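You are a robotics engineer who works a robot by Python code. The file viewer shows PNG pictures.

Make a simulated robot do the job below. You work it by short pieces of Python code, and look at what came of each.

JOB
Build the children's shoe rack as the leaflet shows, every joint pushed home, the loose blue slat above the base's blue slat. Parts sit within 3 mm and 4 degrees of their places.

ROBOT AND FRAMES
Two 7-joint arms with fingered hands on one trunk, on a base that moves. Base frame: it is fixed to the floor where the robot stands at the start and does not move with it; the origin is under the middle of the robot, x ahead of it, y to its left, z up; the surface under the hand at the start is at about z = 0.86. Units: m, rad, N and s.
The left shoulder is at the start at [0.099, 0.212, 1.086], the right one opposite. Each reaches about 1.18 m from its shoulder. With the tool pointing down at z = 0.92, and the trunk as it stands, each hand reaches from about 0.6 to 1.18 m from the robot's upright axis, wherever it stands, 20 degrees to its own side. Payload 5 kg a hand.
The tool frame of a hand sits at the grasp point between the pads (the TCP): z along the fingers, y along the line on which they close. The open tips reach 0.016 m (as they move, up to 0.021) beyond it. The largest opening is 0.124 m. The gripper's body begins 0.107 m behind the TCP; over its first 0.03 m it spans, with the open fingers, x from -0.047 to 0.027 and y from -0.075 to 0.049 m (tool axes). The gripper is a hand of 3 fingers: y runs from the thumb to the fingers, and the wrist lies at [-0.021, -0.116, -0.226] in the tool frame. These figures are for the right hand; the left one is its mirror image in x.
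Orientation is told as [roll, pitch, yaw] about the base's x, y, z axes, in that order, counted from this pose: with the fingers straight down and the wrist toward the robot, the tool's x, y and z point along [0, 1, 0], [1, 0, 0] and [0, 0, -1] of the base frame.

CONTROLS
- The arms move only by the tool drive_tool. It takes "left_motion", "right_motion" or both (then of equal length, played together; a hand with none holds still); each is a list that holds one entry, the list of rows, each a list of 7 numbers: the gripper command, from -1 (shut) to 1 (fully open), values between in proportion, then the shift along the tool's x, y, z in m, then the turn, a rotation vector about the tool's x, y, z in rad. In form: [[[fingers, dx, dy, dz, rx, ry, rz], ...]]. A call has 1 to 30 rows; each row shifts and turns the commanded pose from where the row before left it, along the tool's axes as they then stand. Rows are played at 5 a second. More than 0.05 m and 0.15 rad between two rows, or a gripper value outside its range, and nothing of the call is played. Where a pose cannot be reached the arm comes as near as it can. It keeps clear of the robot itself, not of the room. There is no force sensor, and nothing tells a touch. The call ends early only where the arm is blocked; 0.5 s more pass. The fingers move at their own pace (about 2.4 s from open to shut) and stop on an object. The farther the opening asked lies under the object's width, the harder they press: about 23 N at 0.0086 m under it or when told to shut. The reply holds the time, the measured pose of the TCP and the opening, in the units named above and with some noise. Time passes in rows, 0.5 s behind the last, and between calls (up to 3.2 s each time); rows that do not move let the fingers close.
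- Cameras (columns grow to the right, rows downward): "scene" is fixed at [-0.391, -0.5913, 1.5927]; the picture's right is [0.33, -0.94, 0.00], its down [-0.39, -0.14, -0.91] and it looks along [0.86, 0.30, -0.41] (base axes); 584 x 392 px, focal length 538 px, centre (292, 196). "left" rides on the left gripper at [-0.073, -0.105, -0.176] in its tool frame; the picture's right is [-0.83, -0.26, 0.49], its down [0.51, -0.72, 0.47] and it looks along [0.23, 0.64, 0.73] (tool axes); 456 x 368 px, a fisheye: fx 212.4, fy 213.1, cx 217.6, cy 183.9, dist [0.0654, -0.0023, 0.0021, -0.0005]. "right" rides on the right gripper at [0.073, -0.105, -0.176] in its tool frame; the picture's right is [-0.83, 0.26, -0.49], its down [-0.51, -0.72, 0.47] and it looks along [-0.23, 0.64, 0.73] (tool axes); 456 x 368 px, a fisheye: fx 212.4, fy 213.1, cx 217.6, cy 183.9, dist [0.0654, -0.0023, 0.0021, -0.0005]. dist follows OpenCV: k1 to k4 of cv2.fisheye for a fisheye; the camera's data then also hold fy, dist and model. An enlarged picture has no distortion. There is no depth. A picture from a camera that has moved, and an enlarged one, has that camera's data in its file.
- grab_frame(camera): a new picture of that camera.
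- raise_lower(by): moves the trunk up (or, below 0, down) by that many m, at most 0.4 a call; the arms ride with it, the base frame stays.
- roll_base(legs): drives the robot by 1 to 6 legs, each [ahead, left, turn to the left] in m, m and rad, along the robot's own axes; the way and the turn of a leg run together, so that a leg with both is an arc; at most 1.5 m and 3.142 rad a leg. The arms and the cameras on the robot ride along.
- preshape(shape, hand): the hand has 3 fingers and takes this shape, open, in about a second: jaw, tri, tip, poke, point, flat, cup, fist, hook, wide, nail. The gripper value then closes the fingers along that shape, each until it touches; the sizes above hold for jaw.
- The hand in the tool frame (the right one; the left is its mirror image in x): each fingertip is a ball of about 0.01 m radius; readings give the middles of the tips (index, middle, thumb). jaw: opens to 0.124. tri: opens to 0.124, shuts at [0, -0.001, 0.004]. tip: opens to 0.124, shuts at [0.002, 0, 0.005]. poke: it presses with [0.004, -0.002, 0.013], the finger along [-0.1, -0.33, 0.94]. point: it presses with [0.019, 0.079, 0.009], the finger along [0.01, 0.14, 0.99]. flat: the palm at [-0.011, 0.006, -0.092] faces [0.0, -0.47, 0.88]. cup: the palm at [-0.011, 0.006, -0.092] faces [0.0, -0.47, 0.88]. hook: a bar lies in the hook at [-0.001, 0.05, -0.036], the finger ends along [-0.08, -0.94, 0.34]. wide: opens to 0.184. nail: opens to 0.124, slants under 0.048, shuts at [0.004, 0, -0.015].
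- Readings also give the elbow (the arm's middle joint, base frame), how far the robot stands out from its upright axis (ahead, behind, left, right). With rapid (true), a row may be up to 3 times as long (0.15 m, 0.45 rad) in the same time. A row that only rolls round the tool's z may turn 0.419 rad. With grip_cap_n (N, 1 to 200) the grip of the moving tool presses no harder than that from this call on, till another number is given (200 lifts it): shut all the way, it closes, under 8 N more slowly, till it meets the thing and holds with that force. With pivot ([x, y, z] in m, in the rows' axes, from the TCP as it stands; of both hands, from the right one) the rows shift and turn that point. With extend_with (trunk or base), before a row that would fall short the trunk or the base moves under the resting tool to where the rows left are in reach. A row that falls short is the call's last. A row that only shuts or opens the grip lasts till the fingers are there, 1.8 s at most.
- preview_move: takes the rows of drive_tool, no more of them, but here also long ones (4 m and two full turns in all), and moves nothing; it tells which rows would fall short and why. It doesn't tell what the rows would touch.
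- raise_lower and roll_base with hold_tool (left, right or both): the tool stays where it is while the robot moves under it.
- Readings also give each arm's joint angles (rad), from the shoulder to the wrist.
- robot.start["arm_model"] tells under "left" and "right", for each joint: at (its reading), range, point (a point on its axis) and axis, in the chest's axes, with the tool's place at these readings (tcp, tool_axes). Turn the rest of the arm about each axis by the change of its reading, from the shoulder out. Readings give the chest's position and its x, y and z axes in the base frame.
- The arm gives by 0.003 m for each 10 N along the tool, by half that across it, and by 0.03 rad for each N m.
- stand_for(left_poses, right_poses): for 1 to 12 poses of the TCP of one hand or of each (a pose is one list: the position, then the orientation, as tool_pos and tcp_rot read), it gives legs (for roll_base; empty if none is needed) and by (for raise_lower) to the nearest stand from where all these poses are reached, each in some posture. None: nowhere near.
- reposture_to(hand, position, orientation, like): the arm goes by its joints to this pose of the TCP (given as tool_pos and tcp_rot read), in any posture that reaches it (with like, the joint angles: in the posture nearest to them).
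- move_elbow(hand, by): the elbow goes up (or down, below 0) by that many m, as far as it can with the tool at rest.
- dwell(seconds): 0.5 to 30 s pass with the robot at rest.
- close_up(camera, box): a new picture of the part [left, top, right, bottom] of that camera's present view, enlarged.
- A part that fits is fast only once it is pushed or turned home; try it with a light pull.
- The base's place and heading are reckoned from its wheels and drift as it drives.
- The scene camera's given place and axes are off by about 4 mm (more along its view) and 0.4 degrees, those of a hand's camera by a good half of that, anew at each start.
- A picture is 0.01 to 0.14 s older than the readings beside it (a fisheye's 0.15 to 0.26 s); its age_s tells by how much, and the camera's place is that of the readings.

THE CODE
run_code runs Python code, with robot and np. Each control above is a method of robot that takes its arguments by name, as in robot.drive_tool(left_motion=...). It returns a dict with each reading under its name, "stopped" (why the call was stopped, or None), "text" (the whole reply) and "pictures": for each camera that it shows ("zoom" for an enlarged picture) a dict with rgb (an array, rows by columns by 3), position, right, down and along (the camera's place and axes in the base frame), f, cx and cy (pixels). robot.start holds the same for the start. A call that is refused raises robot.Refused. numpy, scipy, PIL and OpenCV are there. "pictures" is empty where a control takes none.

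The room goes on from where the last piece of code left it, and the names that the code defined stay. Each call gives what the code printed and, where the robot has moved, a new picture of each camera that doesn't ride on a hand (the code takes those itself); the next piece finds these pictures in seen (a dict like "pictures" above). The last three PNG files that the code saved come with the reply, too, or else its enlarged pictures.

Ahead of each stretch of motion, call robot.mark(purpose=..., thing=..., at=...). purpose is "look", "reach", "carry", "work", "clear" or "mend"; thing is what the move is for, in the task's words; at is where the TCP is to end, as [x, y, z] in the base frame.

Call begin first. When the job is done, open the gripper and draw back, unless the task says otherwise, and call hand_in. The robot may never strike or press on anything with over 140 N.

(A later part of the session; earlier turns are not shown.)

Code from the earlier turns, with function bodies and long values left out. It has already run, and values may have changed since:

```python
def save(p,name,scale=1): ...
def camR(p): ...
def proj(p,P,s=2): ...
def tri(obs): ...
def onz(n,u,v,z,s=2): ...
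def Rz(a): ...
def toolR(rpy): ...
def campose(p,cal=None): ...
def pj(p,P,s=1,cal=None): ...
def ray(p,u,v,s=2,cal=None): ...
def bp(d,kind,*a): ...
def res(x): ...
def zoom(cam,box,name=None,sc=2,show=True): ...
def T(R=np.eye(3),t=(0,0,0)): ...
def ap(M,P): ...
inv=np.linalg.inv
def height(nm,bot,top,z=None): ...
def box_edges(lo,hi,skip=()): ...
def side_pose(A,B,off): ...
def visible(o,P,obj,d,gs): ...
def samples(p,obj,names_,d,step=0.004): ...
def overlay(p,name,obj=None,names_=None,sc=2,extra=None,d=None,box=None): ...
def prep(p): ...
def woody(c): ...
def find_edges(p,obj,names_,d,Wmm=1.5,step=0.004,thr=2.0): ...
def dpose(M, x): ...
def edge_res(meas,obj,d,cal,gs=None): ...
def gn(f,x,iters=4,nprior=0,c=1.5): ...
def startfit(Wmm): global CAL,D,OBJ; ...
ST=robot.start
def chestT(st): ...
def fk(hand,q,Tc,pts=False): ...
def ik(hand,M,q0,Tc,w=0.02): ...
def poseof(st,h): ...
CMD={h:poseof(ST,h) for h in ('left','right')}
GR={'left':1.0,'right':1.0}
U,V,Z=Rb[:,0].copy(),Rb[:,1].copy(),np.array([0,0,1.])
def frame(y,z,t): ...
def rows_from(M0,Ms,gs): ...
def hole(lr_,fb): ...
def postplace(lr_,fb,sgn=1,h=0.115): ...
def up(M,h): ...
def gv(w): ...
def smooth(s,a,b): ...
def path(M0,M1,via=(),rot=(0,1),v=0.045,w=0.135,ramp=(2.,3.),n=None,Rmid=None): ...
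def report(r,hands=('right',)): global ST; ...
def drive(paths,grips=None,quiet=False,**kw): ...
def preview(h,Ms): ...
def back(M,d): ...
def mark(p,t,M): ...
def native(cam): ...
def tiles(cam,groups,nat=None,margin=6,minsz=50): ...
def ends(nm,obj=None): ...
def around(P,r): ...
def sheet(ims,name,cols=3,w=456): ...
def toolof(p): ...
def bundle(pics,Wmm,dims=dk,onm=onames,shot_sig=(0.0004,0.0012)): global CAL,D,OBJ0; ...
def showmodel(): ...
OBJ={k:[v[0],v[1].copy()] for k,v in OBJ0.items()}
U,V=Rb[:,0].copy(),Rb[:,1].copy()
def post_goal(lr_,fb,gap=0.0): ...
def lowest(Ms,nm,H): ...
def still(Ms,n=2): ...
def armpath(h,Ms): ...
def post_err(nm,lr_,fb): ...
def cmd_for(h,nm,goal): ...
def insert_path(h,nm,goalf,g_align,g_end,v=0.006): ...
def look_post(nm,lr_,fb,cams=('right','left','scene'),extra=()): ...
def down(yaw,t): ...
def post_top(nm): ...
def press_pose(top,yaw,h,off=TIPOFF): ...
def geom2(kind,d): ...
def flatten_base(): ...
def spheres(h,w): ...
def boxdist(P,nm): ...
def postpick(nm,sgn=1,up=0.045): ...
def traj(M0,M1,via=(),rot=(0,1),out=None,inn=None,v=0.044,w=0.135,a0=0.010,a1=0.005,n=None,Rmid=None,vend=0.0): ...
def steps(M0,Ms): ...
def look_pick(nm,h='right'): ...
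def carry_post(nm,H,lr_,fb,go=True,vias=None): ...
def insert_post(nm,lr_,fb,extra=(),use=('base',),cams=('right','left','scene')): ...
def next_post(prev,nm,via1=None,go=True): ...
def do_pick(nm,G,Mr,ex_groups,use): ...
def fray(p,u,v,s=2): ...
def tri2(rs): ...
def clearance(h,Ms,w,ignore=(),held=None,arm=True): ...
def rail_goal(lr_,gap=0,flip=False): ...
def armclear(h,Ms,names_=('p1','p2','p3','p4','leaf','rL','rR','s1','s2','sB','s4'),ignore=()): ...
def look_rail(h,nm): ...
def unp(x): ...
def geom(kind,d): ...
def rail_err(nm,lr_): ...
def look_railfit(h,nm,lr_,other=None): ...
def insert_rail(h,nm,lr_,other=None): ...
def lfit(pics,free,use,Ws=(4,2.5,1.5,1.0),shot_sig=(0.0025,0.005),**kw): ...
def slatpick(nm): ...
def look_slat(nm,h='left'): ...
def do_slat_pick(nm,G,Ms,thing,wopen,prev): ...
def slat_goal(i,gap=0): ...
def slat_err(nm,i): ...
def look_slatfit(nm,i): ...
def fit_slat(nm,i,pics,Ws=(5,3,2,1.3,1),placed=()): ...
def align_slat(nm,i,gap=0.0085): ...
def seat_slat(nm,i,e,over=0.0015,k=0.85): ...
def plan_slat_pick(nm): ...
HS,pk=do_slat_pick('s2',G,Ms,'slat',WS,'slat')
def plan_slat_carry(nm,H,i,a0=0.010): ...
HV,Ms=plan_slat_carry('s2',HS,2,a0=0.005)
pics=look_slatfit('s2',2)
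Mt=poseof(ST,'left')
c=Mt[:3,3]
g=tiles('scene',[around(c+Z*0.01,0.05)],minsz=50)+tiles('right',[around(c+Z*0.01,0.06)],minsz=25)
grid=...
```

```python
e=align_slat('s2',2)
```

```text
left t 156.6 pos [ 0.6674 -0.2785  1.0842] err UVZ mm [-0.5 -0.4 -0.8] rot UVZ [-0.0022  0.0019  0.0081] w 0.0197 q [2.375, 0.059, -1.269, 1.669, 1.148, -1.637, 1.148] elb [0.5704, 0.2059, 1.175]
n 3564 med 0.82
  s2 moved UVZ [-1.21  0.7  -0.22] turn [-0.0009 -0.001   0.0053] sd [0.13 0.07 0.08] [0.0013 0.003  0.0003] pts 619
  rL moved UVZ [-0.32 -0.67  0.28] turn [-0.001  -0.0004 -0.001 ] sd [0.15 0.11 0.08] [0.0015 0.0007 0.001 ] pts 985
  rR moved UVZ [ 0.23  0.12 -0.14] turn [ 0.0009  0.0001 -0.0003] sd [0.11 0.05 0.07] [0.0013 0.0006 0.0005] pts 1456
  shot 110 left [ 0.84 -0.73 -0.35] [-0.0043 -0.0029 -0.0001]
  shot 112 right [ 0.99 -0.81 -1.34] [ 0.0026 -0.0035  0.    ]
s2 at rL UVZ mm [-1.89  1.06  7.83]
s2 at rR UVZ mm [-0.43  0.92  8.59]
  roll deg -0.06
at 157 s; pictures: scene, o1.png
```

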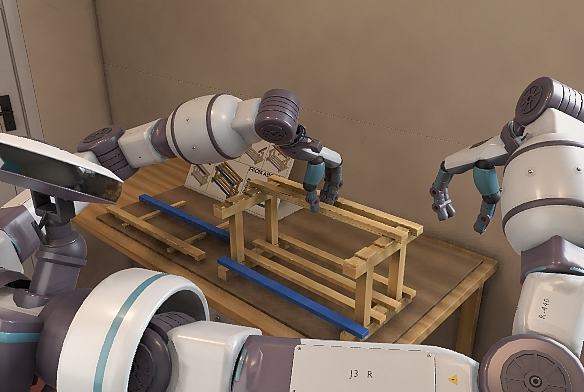

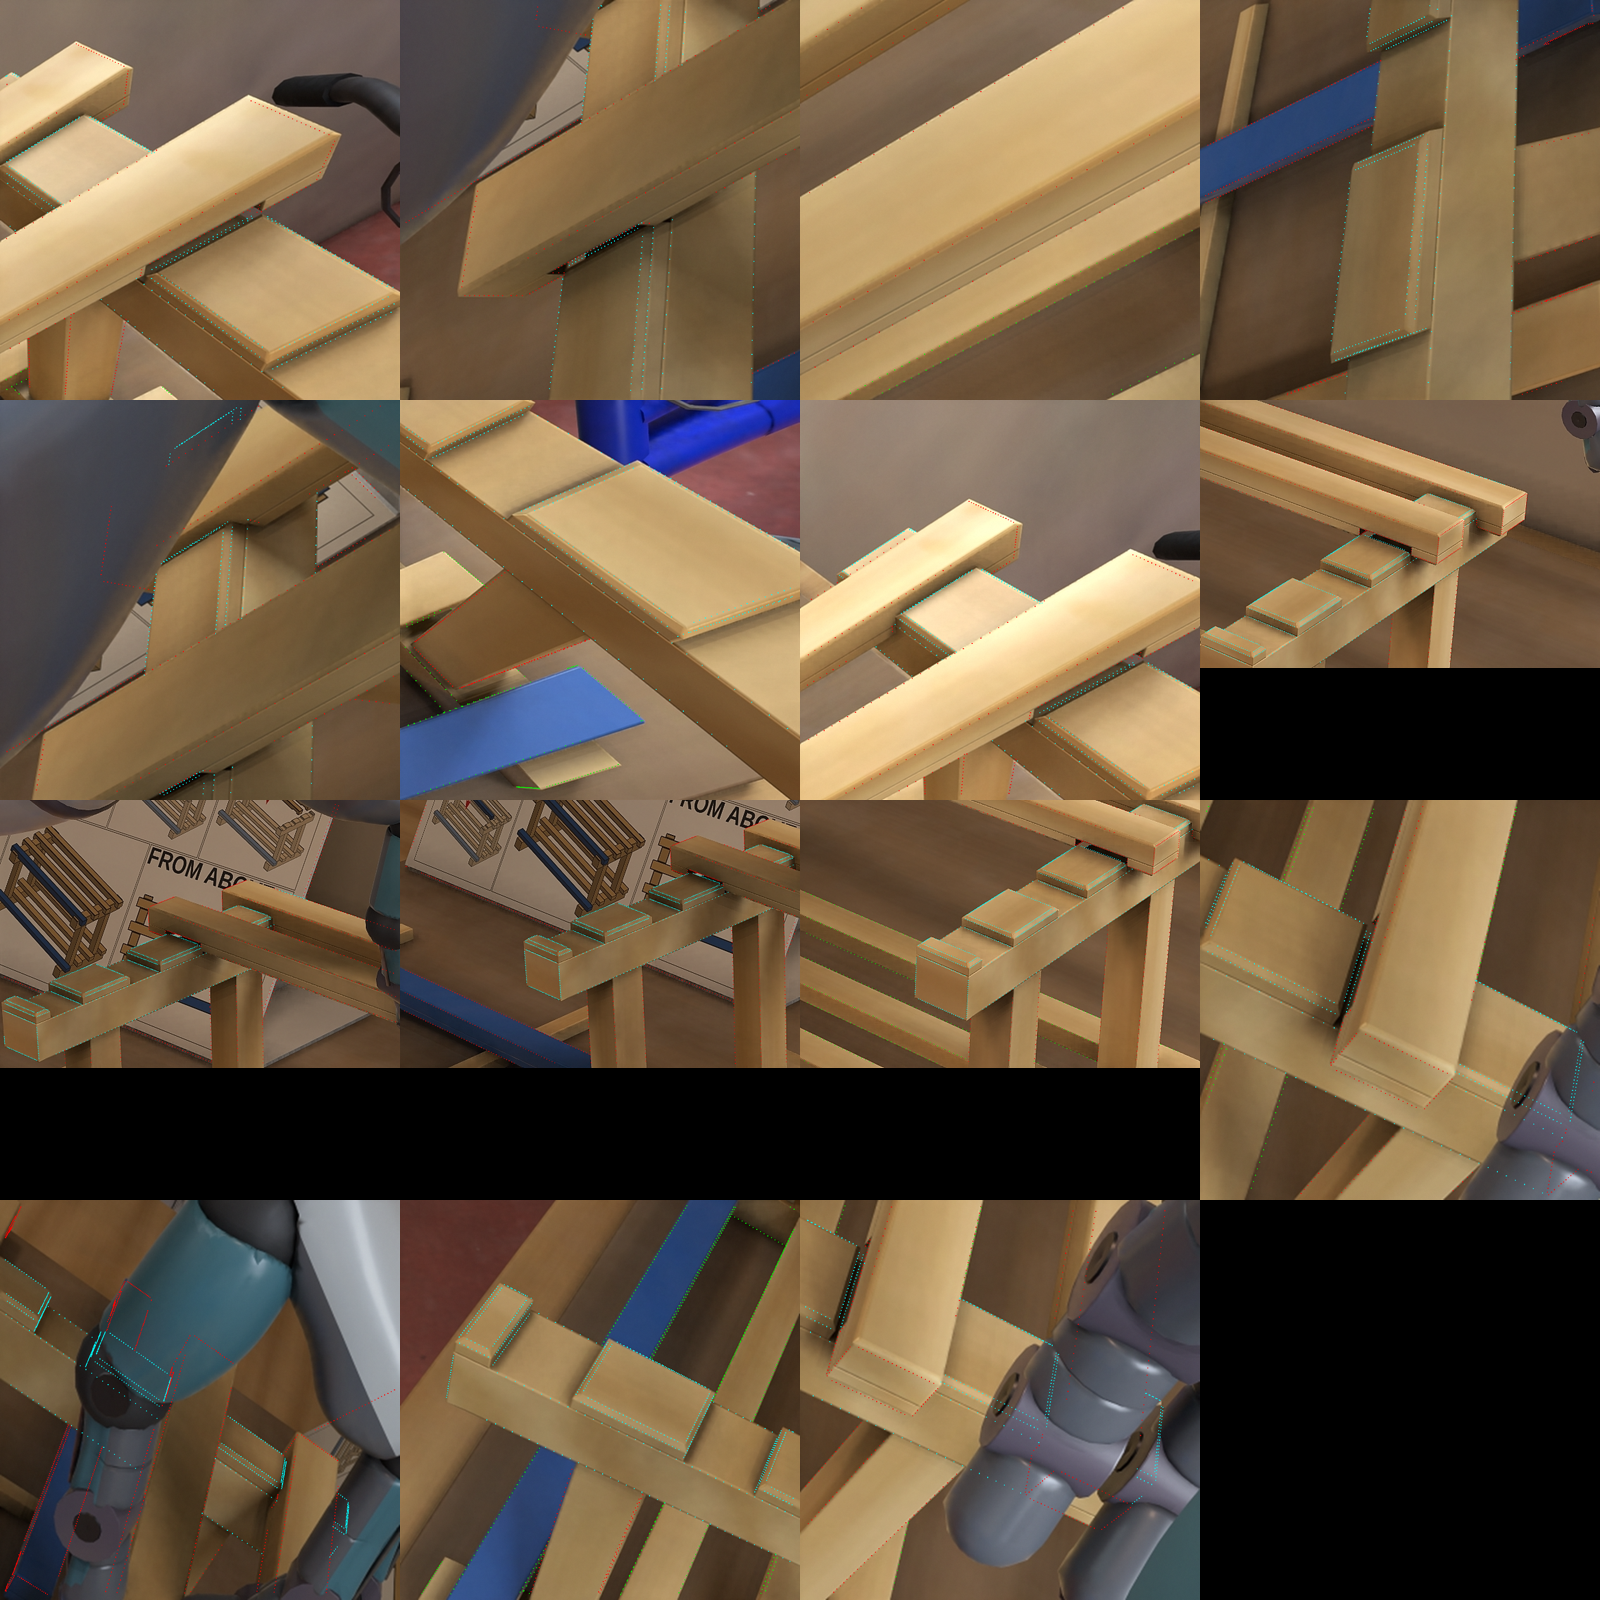

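```python
e=seat_slat('s2',2,e,over=0.004,k=0.8)
```

```text
left t 158.1 pos [ 0.6687 -0.2786  1.0758] err UVZ mm [-0.2  0.8  3.1] rot UVZ [-0.0022 -0.0021  0.0001] w 0.0198 q [2.363, 0.059, -1.274, 1.674, 1.134, -1.627, 1.145] elb [0.5733, 0.2079, 1.169]
n 3511 med 0.75
  s2 moved UVZ [-0.43 -0.75 -0.76] turn [-0.     -0.0165 -0.0011] sd [0.11 0.07 0.07] [0.0012 0.0028 0.0003] pts 511
  rL moved UVZ [ 0.14 -0.23 -0.06] turn [ 0.0021  0.0004 -0.002 ] sd [0.14 0.11 0.08] [0.0015 0.0007 0.001 ] pts 1020
  rR moved UVZ [-0.24 -0.57  0.13] turn [ 0.      0.0003 -0.0003] sd [0.11 0.05 0.07] [0.0012 0.0006 0.0004] pts 1495
  shot 113 left [-0.3  -1.63 -1.12] [ 0.0014 -0.0004  0.0006]
  shot 115 right [ 2.22 -1.89  1.6 ] [0.0008 0.0006 0.0008]
s2 at rL UVZ mm [-0.38 -0.34  0.34]
s2 at rR UVZ mm [-0.4  -0.24  0.09]
  roll deg -0.94
at 158 s; pictures: scene, o1.png
```

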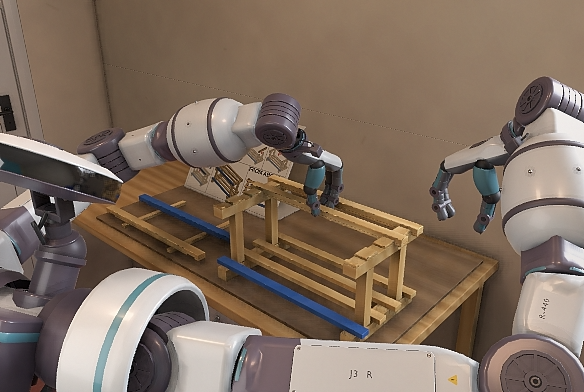

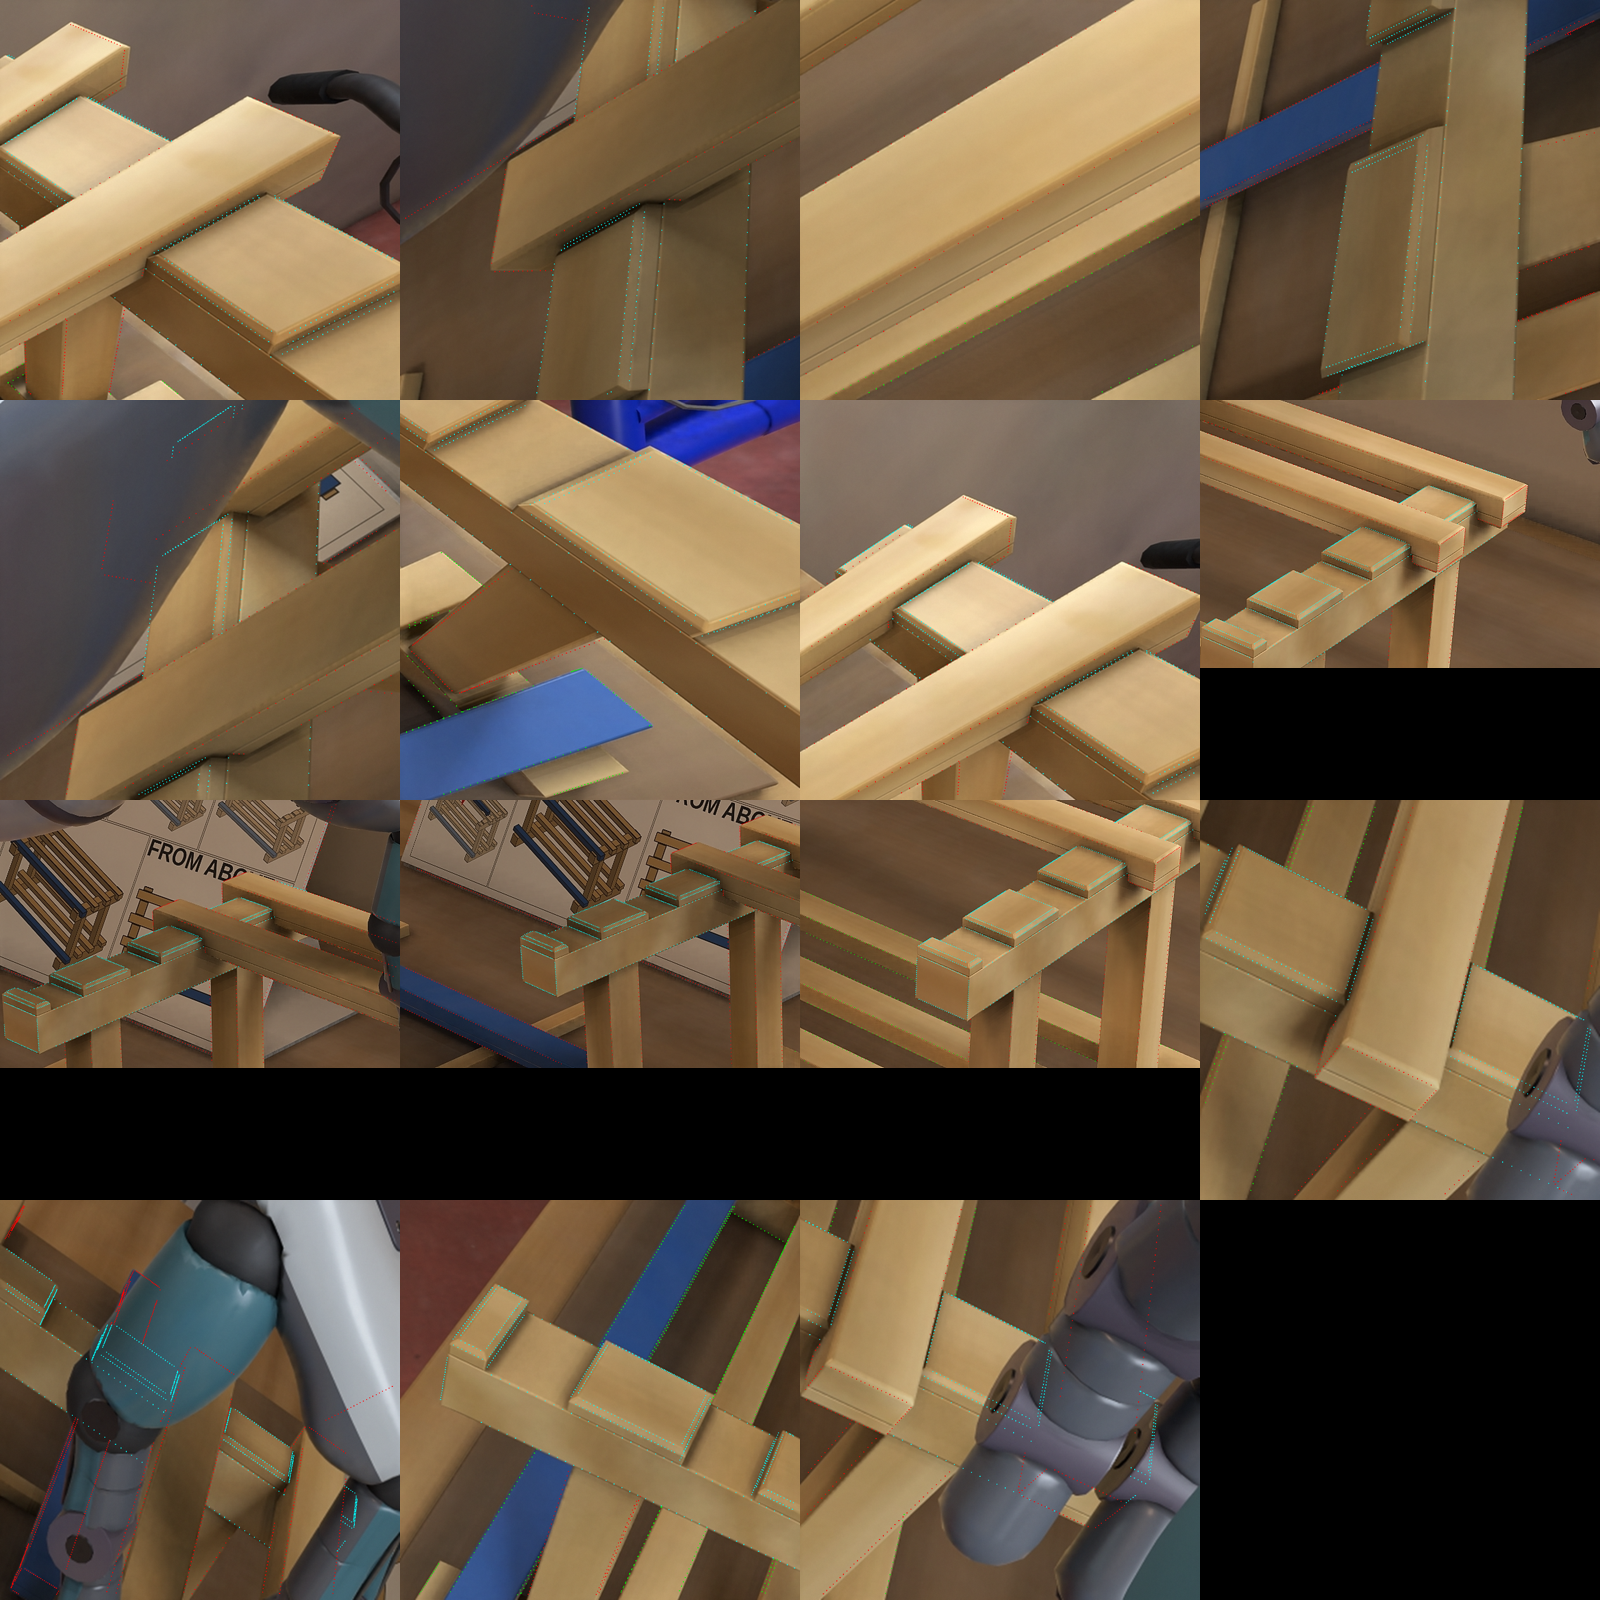

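```python
WS=0.044
def slatpick(nm):
    M=OBJ[nm][1]; yaw=np.degrees(np.arctan2(M[1,0],M[0,0])); t=M[:3,3].copy(); t[2]=0.8975
    return down(yaw,t+V*0.001)@T(t=[-0.002,0.0028,0])
def release_slat(prev,rise,w=0.032):
    M=up(CMD['left'],rise); M[:3,3]-=U*0.0005
    mark('clear',prev,M); drive({'left':[M]},{'left':gv(w)},quiet=True); r=drive({'left':[M]}); print(r['left_fingertips']); return r
def fetch_slat(nm,thing):
    G,Ms=plan_slat_pick(nm)
    mark('reach',thing,G)
    r=drive({'left':Ms},{'left':[GR['left']]*4+[gv(WS)]})
    r=drive({'left':[G]},{'left':-1}); print(r['left_fingertips'])
    M=OBJ[nm][1]; oth=[n for n in ('s1','sB') if n!=nm and OBJ[n][1][2,3]<0.95]
    pk=tiles('left',look_slat(nm)+[around(hole(1,0),0.07)])+tiles('scene',[around(ap(M,[0,y,0]),0.06) for y in (-0.19,0.19)],minsz=66)
    lfit(pk,{nm:((0.003,0.002,0.001),(0.004,0.03,0.03))},['base']+oth,Ws=(5,4,3,2,1.3,1))
    H=inv(poseof(ST,'left'))@OBJ[nm][1]; print(H)
    sheet([overlay(p,None) for p in pk],'o1.png',cols=3); return H
def release_slat(prev,rise,w=0.032):
    M=up(CMD['left'],rise); M[:3,3]-=U*0.0005
    mark('clear',prev,M); r=drive({'left':[M]*3},{'left':gv(w)}); print(r['left_fingertips']); return r
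r=release_slat('slat',0.003)
assert r['left_gripper_width']>0.028
HS=fetch_slat('s1','slat')
HV,Ms=plan_slat_carry('s1',HS,1)
```

```text
left t 159.2 pos [ 0.6672 -0.2809  1.0754] err UVZ mm [-0.2 -1.9 -0.3] rot UVZ [-0.0021  0.0039  0.0001] w 0.0303 q [2.344, 0.061, -1.283, 1.681, 1.127, -1.62, 1.148] elb [0.5705, 0.2066, 1.1748]
[[-0.0088, 0.0247, 0.0048], [0.0156, 0.0255, 0.0052], [-0.0003, -0.0273, 0.0036]]
24 [0.005 0.013 0.02  0.028 0.036 0.042 0.043 0.043 0.043 0.043 0.043 0.043 0.043 0.043 0.043 0.041 0.037 0.032 0.027 0.023 0.018 0.013 0.008 0.003]
left clear {'s2': (0.0346, 0, 0), 's4': (0.0407, 0, 0), 's1': (0.0278, 16, 2)} ik None
left arm clear {}
left t 164.4 pos [0.7455 0.2392 0.8964] err UVZ mm [ 0.9 -1.6 -1.1] rot UVZ [ 0.002  -0.003   0.0033] w 0.0436 q [1.899, 1.075, -1.131, 2.009, 1.192, -1.223, 0.534] elb [0.3458, 0.6179, 1.0288]
left t 166.1 pos [0.7455 0.2392 0.8964] err UVZ mm [ 0.9 -1.6 -1.1] rot UVZ [ 0.002  -0.003   0.0033] w 0.0194 q [1.899, 1.075, -1.131, 2.009, 1.192, -1.223, 0.534] elb [0.3458, 0.6179, 1.0288]
[[-0.0092, 0.017, 0.0055], [0.015, 0.0182, 0.0044], [0.0007, -0.0217, 0.0028]]
n 730 med 0.59
  s1 moved UVZ [-0.86 -0.38  0.15] turn [-0.0002 -0.0048  0.002 ] sd [0.15 0.11 0.11] [0.0014 0.0034 0.0004] pts 349
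  shot 116 left [-0.64 -1.23  0.39] [0.0031 0.0033 0.0006]
[[-0.0013  1.      0.0022  0.0022]
 [ 1.      0.0013 -0.0018 -0.0046]
 [-0.0018  0.0022 -1.      0.011 ]
 [ 0.      0.      0.      1.    ]]
24 [0.006 0.014 0.021 0.029 0.036 0.042 0.043 0.042 0.043 0.043 0.043 0.043 0.043 0.043 0.043 0.041 0.036 0.031 0.027 0.022 0.017 0.012 0.008 0.003]
left clear {'rL': (0.0364, 15, 'held'), 's2': (0.0364, 15, 0), 'rR': (0.0365, 15, 'held'), 'p1': (0.0488, 15, 'held'), 'p3': (0.0487, 15, 'held')} ik None
left arm clear {}
at 166 s; pictures: scene, o1.png
```

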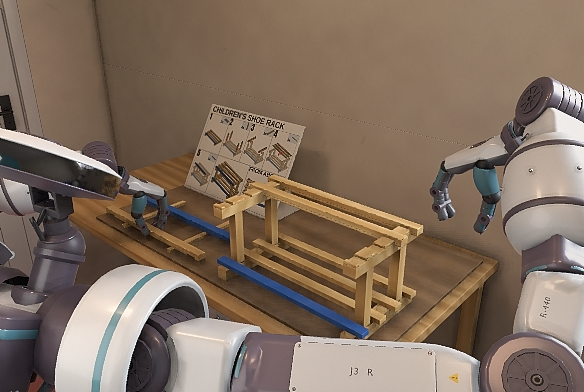

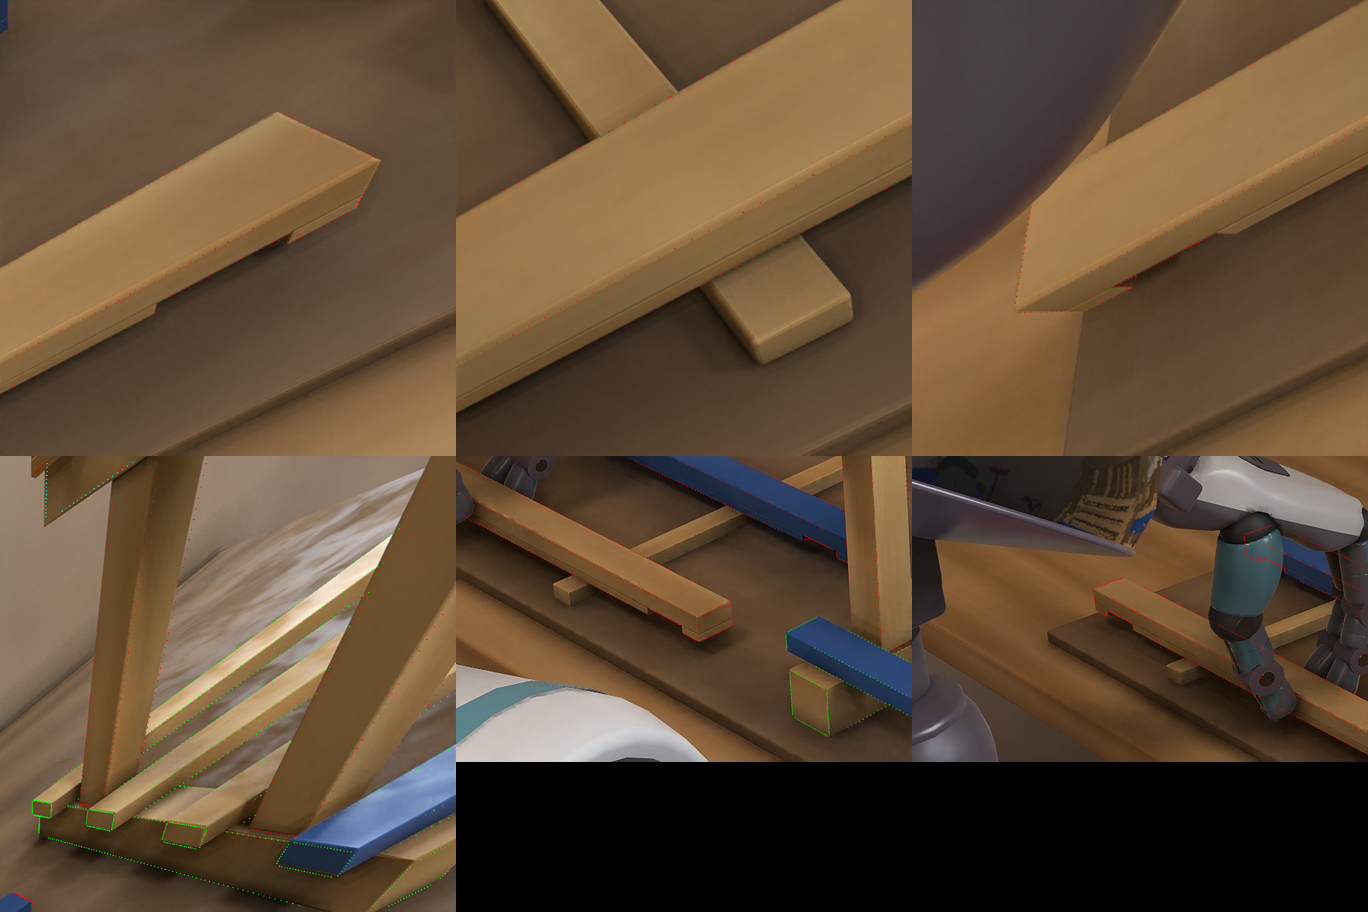

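```python
HS[1,3]+=0.002
HV,Ms=plan_slat_carry('s1',HS,1); preview('left',Ms)
M_=HV.copy(); M_[:3,3]-=U*0.0613; preview('left',Ms[::2]+[HV,M_,up(M_,-0.02)])
mark('carry','slat',up(HV,-0.019))
r=drive({'left':still(Ms,2)})
OBJ['s1'][1]=poseof(ST,'left')@HS
pics=look_slatfit('s1',1); e=fit_slat('s1',1,pics)
```

```text
24 [0.006 0.014 0.021 0.029 0.036 0.042 0.043 0.042 0.043 0.043 0.043 0.043 0.043 0.043 0.043 0.041 0.036 0.031 0.027 0.022 0.017 0.012 0.008 0.003]
left clear {'rL': (0.0364, 15, 'held'), 's2': (0.0375, 15, 0), 'rR': (0.0365, 15, 'held'), 'p1': (0.0488, 15, 'held'), 'p3': (0.0487, 15, 'held')} ik None
left arm clear {}
left 24 ['every row is in reach', 'left fingertips at the last pose, as now bent (base frame): [[0.627, -0.271, 1.087], [0.636, -0.25, 1.088], [0.594, -0.249, 1.09]]']
left 15 ['every row is in reach', 'left fingertips at the last pose, as now bent (base frame): [[0.57, -0.248, 1.067], [0.58, -0.227, 1.067], [0.537, -0.226, 1.069]]']
left t 171.7 pos [ 0.6148 -0.2571  1.0933] err UVZ mm [ 1.1 -0.3  0.4] rot UVZ [-0.0004 -0.0028  0.0032] w 0.0182 q [2.428, 0.119, -1.299, 1.815, 1.236, -1.635, 1.278] elb [0.5599, 0.2351, 1.2087]
n 3687 med 0.73
  s1 moved UVZ [-0.64  0.8  -1.2 ] turn [-0.0039  0.0066 -0.0073] sd [0.1  0.06 0.06] [0.001  0.0024 0.0003] pts 777
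  rL moved UVZ [ 0.05  0.44 -0.11] turn [-0.002  -0.0014  0.0008] sd [0.14 0.12 0.08] [0.0016 0.0008 0.0011] pts 908
  rR moved UVZ [-0.01  0.08  0.11] turn [-0.0002 -0.0014  0.0004] sd [0.1  0.05 0.07] [0.0013 0.0006 0.0004] pts 1405
  shot 118 left [-1.33  0.01 -1.1 ] [-0.0015 -0.0039  0.0015]
  shot 120 right [ 0.74 -1.45  2.02] [-0.0009 -0.0021 -0.0011]
s1 at rL UVZ mm [ 1.24 -0.   17.51]
s1 at rR UVZ mm [-0.24  0.52 18.95]
  roll deg 0.22
at 172 s; pictures: scene, o1.png
```

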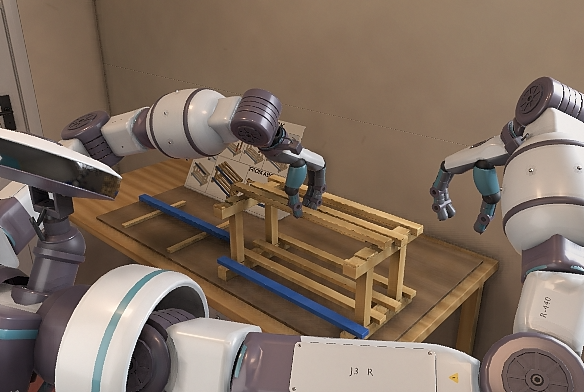

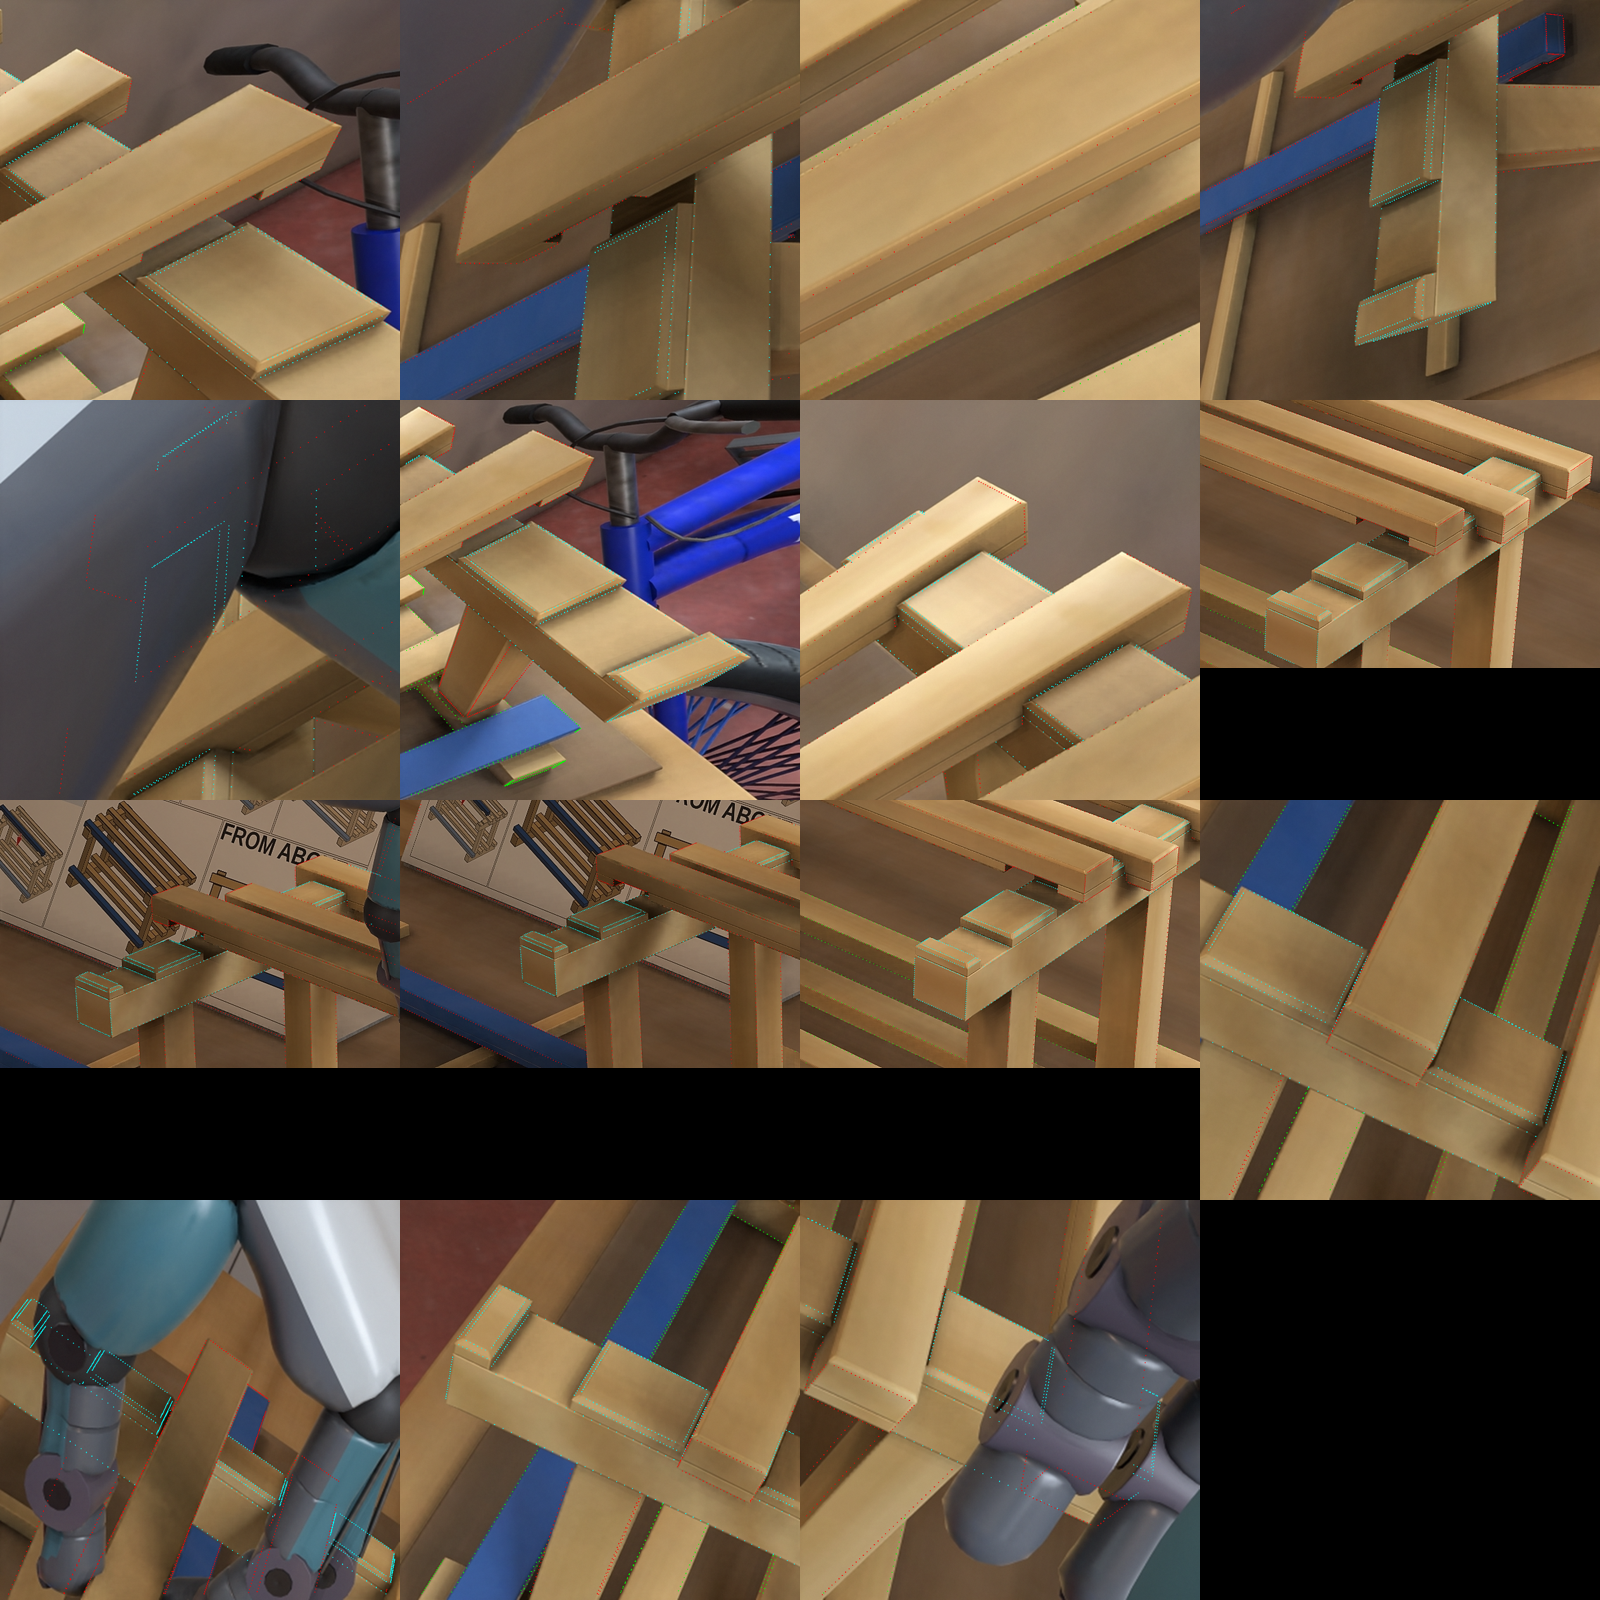

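```python
e=seat_slat('s1',1,e,over=0.004,k=0.6)
```

```text
left t 174.0 pos [ 0.613  -0.2575  1.0745] err UVZ mm [-0.1 -1.2  3.8] rot UVZ [-0.0014 -0.0088 -0.0001] w 0.0178 q [2.403, 0.12, -1.314, 1.836, 1.208, -1.627, 1.295] elb [0.5645, 0.2368, 1.196]
n 3696 med 0.72
  s1 moved UVZ [ 0.52 -0.77 -0.65] turn [ 0.0009 -0.0101  0.0026] sd [0.1  0.06 0.06] [0.0011 0.0026 0.0003] pts 677
  rL moved UVZ [-0.09 -0.08 -0.16] turn [0.     0.0001 0.0016] sd [0.14 0.12 0.08] [0.0016 0.0008 0.0011] pts 911
  rR moved UVZ [-0.14 -0.13 -0.12] turn [-0.0001  0.0002  0.0012] sd [0.1  0.05 0.06] [0.0013 0.0006 0.0004] pts 1478
  shot 121 left [ 0.32 -0.42 -1.4 ] [-0.0026 -0.0033  0.0005]
  shot 123 right [ 1.78 -1.83  1.59] [0.0008 0.0002 0.0005]
s1 at rL UVZ mm [ 0.11 -0.89  0.68]
s1 at rR UVZ mm [ 1.16 -0.36  0.29]
  roll deg -0.58
at 174 s; pictures: scene, o1.png
```

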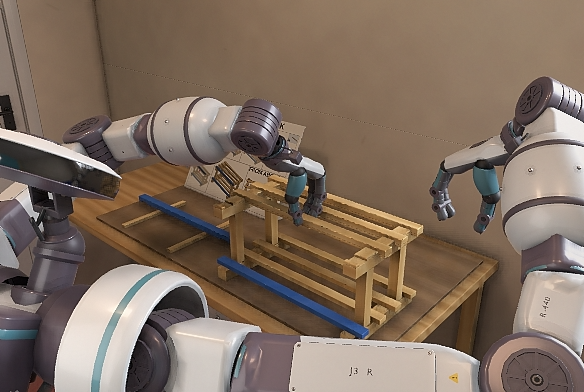

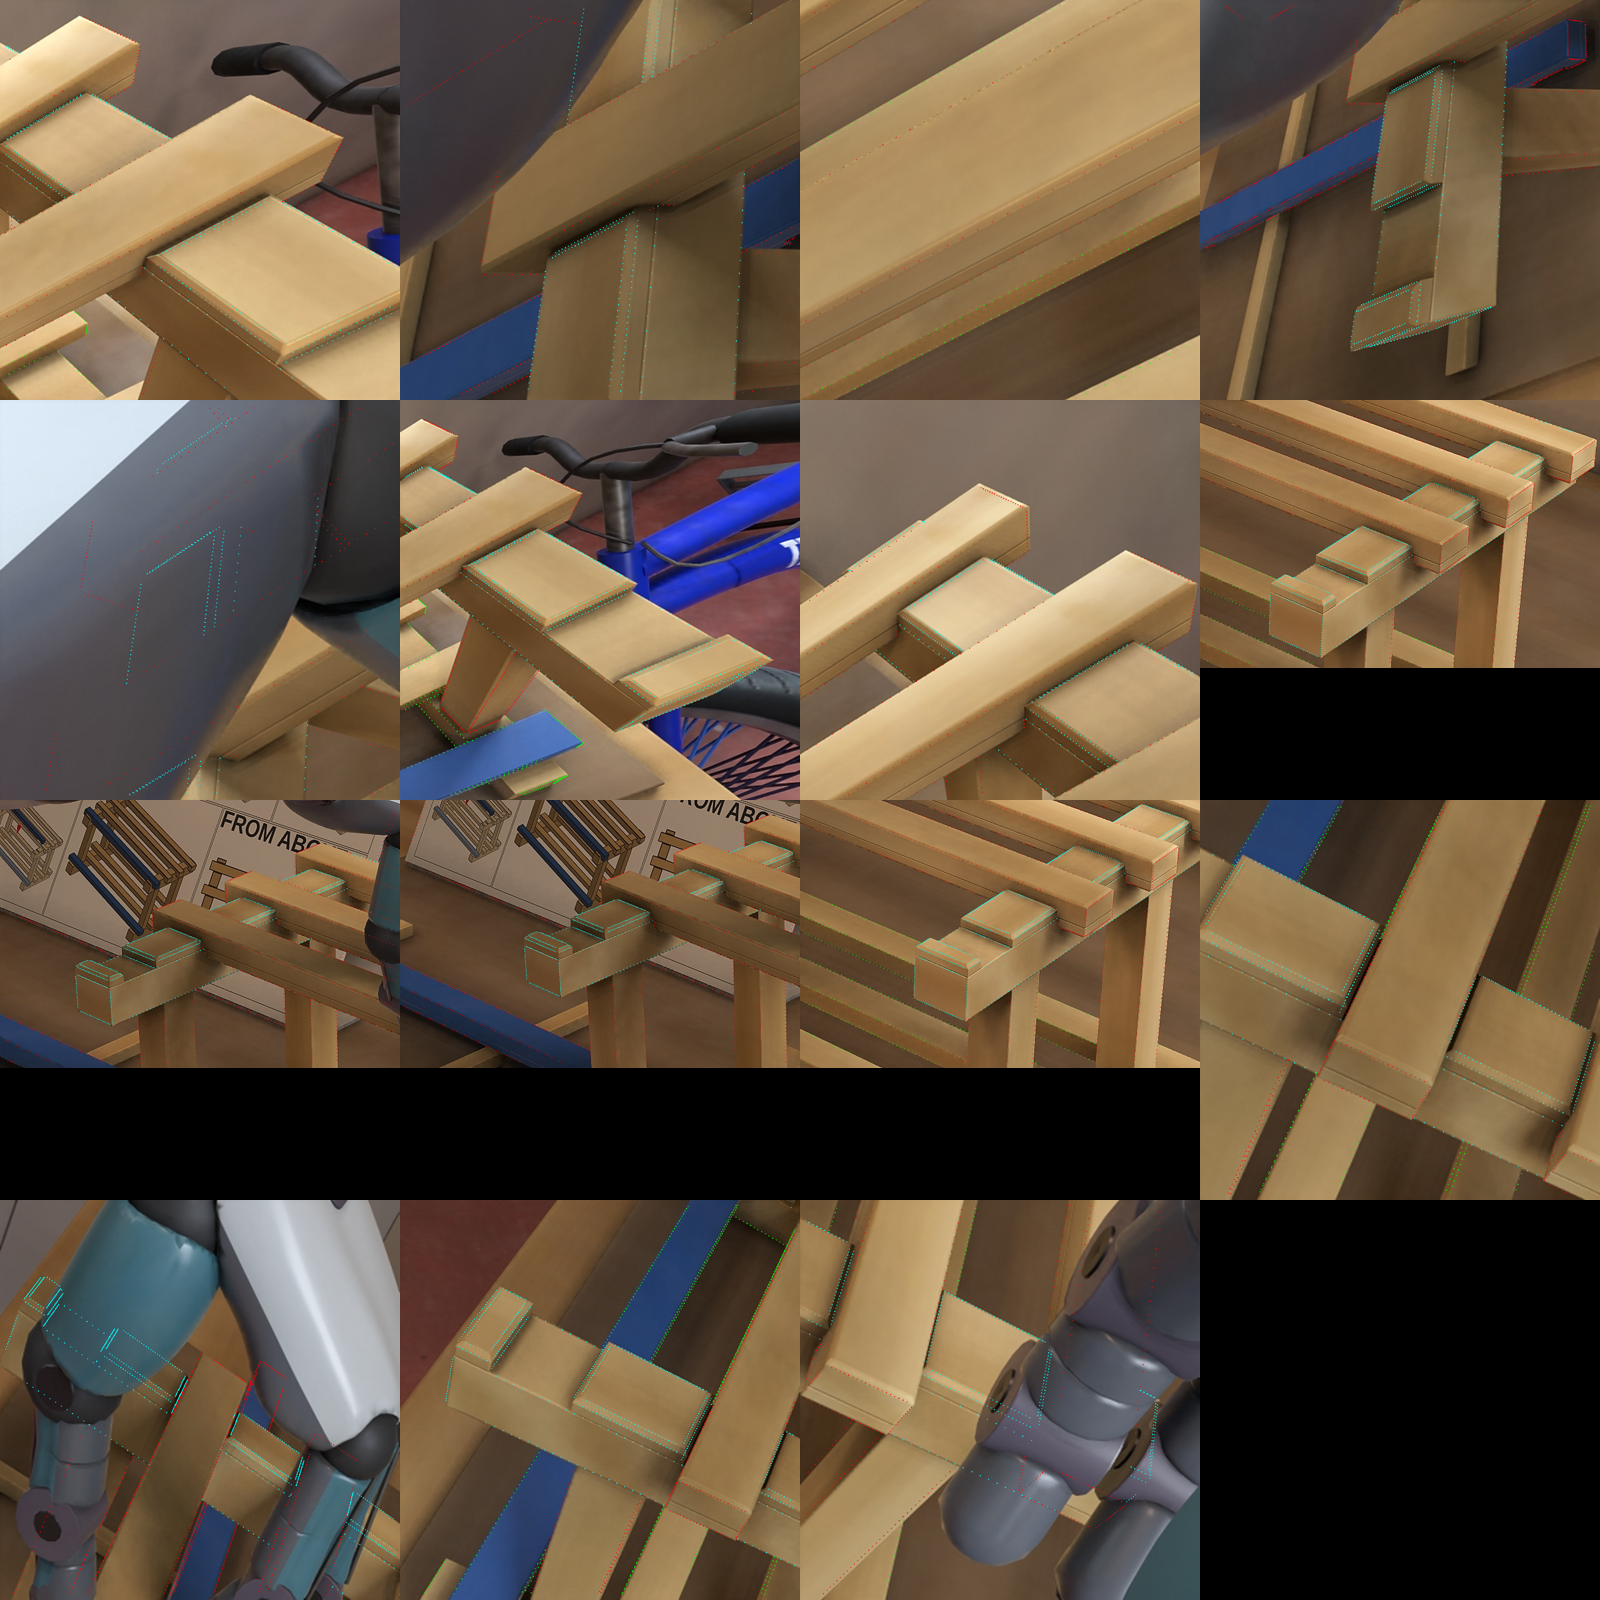

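```python
g=tiles('scene',[around(ap(OBJ['sB'][1],[0,y,0]),0.06) for y in (-0.17,0,0.17)],minsz=66)
lfit(g,{'sB':((0.003,0.003,0.0001),(0.0003,0.0003,0.01))},[],Ws=(3,2,1.3,1))
r=release_slat('slat',0.003,w=0.031)
assert r['left_gripper_width']>0.027
HS=fetch_slat('sB','blue slat')
HS[1,3]+=0.002
HV,Ms=plan_slat_carry('sB',HS,0); preview('left',Ms)
```

```text
n 446 med 0.48
  sB moved UVZ [ 0.23 -0.06  0.02] turn [0.     0.     0.0004] sd [0.2  0.21 0.1 ] [0.0003 0.0003 0.0004] pts 440
left t 175.1 pos [ 0.6119 -0.2575  1.0729] err UVZ mm [-0.6 -1.6 -0.8] rot UVZ [-0.0004 -0.0048  0.0029] w 0.0294 q [2.403, 0.119, -1.316, 1.838, 1.21, -1.628, 1.297] elb [0.5648, 0.2327, 1.1955]
[[-0.0086, 0.0249, 0.0048], [0.0163, 0.0235, 0.0053], [-0.0004, -0.0276, 0.0028]]
24 [0.005 0.012 0.019 0.027 0.035 0.042 0.043 0.043 0.043 0.043 0.043 0.043 0.043 0.043 0.043 0.041 0.036 0.031 0.027 0.022 0.017 0.013 0.008 0.003]
left clear {'s1': (0.0324, 0, 2), 's2': (0.0329, 0, 0), 'sB': (0.0269, 16, 2)} ik None
left arm clear {}
left t 180.3 pos [0.8511 0.1972 0.8963] err UVZ mm [-0.9 -0.7 -1.2] rot UVZ [ 0.     -0.001   0.0009] w 0.0422 q [2.016, 0.867, -1.251, 1.719, 1.197, -1.178, 0.469] elb [0.4313, 0.5543, 1.0405]
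left t 182.2 pos [0.851  0.1972 0.8961] err UVZ mm [-1.  -0.8 -1.4] rot UVZ [ 0.     -0.001   0.0009] w 0.02 q [2.014, 0.867, -1.251, 1.719, 1.197, -1.176, 0.469] elb [0.4313, 0.5543, 1.0405]
[[-0.0093, 0.0169, 0.0044], [0.0153, 0.0189, 0.0039], [0.0004, -0.0209, 0.0031]]
n 528 med 0.7
  sB moved UVZ [ 0.83 -2.66 -1.52] turn [0.0137 0.0094 0.0037] sd [0.29 0.53 0.13] [0.0019 0.0039 0.0015] pts 304
  shot 125 left [ 1.2   0.71 -1.11] [ 0.001  -0.0006 -0.0045]
[[ 0.0029  0.9999 -0.0136 -0.0009]
 [ 0.9999 -0.0028  0.0105 -0.001 ]
 [ 0.0104 -0.0137 -0.9999  0.0124]
 [ 0.      0.      0.      1.    ]]
24 [0.006 0.014 0.021 0.029 0.037 0.043 0.043 0.043 0.043 0.043 0.043 0.043 0.043 0.043 0.043 0.041 0.036 0.032 0.027 0.022 0.017 0.012 0.008 0.003]
left clear {'rL': (0.0363, 15, 'held'), 's1': (0.0373, 3, 'held'), 's2': (0.0334, 3, 'held'), 'rR': (0.0357, 15, 'held'), 'p1': (0.0478, 15, 'held'), 'p3': (0.0474, 15, 'held')} ik None
left arm clear {}
left 24 ['every row is in reach', 'left fingertips at the last pose, as now bent (base frame): [[0.567, -0.244, 1.089], [0.578, -0.223, 1.09], [0.536, -0.221, 1.091]]']
at 182 s; pictures: scene, o1.png
```

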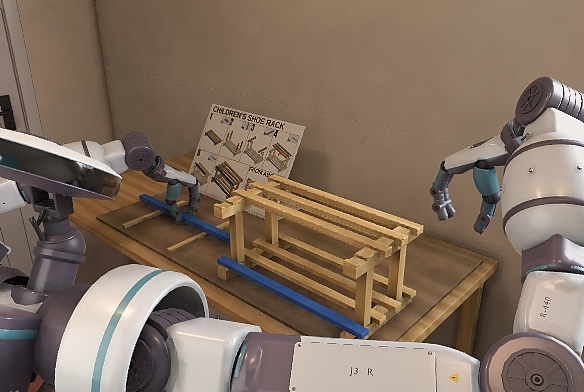

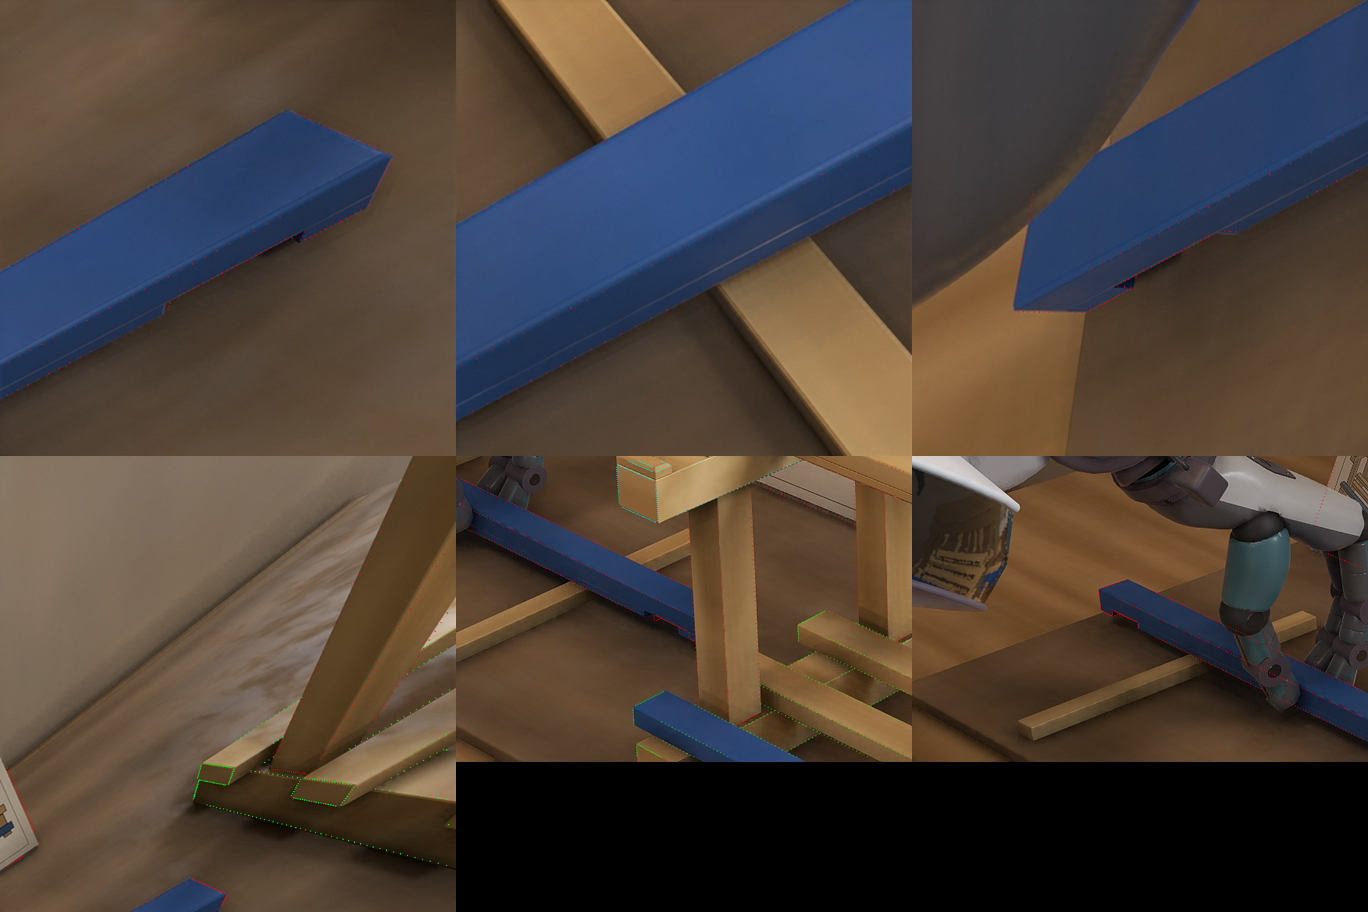

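```python
HS=T(np.array([[0,1,0],[1,0,0],[0,0,-1.]]),[0.0018,-0.002,0.0115])
HV,Ms=plan_slat_carry('sB',HS,0)
mark('carry','blue slat',up(HV,-0.019))
r=drive({'left':still(Ms,2)})
OBJ['sB'][1]=poseof(ST,'left')@HS
pics=look_slatfit('sB',0); e=fit_slat('sB',0,pics)
```

```text
24 [0.006 0.014 0.021 0.029 0.037 0.043 0.043 0.043 0.043 0.043 0.043 0.043 0.043 0.043 0.043 0.041 0.036 0.032 0.027 0.022 0.017 0.012 0.008 0.003]
left clear {'s1': (0.0358, 15, 1), 's2': (0.0374, 3, 'held'), 'rL': (0.0365, 15, 'held'), 'rR': (0.0364, 15, 'held'), 'p1': (0.048, 15, 'held'), 'p3': (0.0481, 15, 'held')} ik None
left arm clear {}
left t 187.4 pos [ 0.5576 -0.2327  1.0944] err UVZ mm [ 1.  -0.4  1.3] rot UVZ [ 0.0023 -0.003   0.0058] w 0.0197 q [2.496, 0.168, -1.328, 1.965, 1.312, -1.628, 1.403] elb [0.5507, 0.259, 1.2427]
n 2923 med 0.68
  sB moved UVZ [ 0.03 -1.43  0.39] turn [ 0.0014  0.0083 -0.0117] sd [0.12 0.06 0.07] [0.0012 0.0029 0.0003] pts 649
  rL moved UVZ [-0.33 -0.26  0.31] turn [0.0026 0.0034 0.0034] sd [0.14 0.17 0.1 ] [0.002  0.001  0.0016] pts 573
  rR moved UVZ [ 0.39  0.19 -0.01] turn [0.0004 0.0019 0.0011] sd [0.11 0.06 0.08] [0.0015 0.0007 0.0005] pts 1105
  shot 127 left [-0.42 -0.73 -1.31] [ 0.0018 -0.0011  0.0019]
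  shot 129 right [ 0.33  0.34 -1.56] [ 0.0024 -0.0049 -0.0006]
sB at rL UVZ mm [ 2.42 -1.44 20.77]
sB at rR UVZ mm [-0.51 -1.62 19.83]
  roll deg 0.31
at 187 s; pictures: scene, o1.png
```

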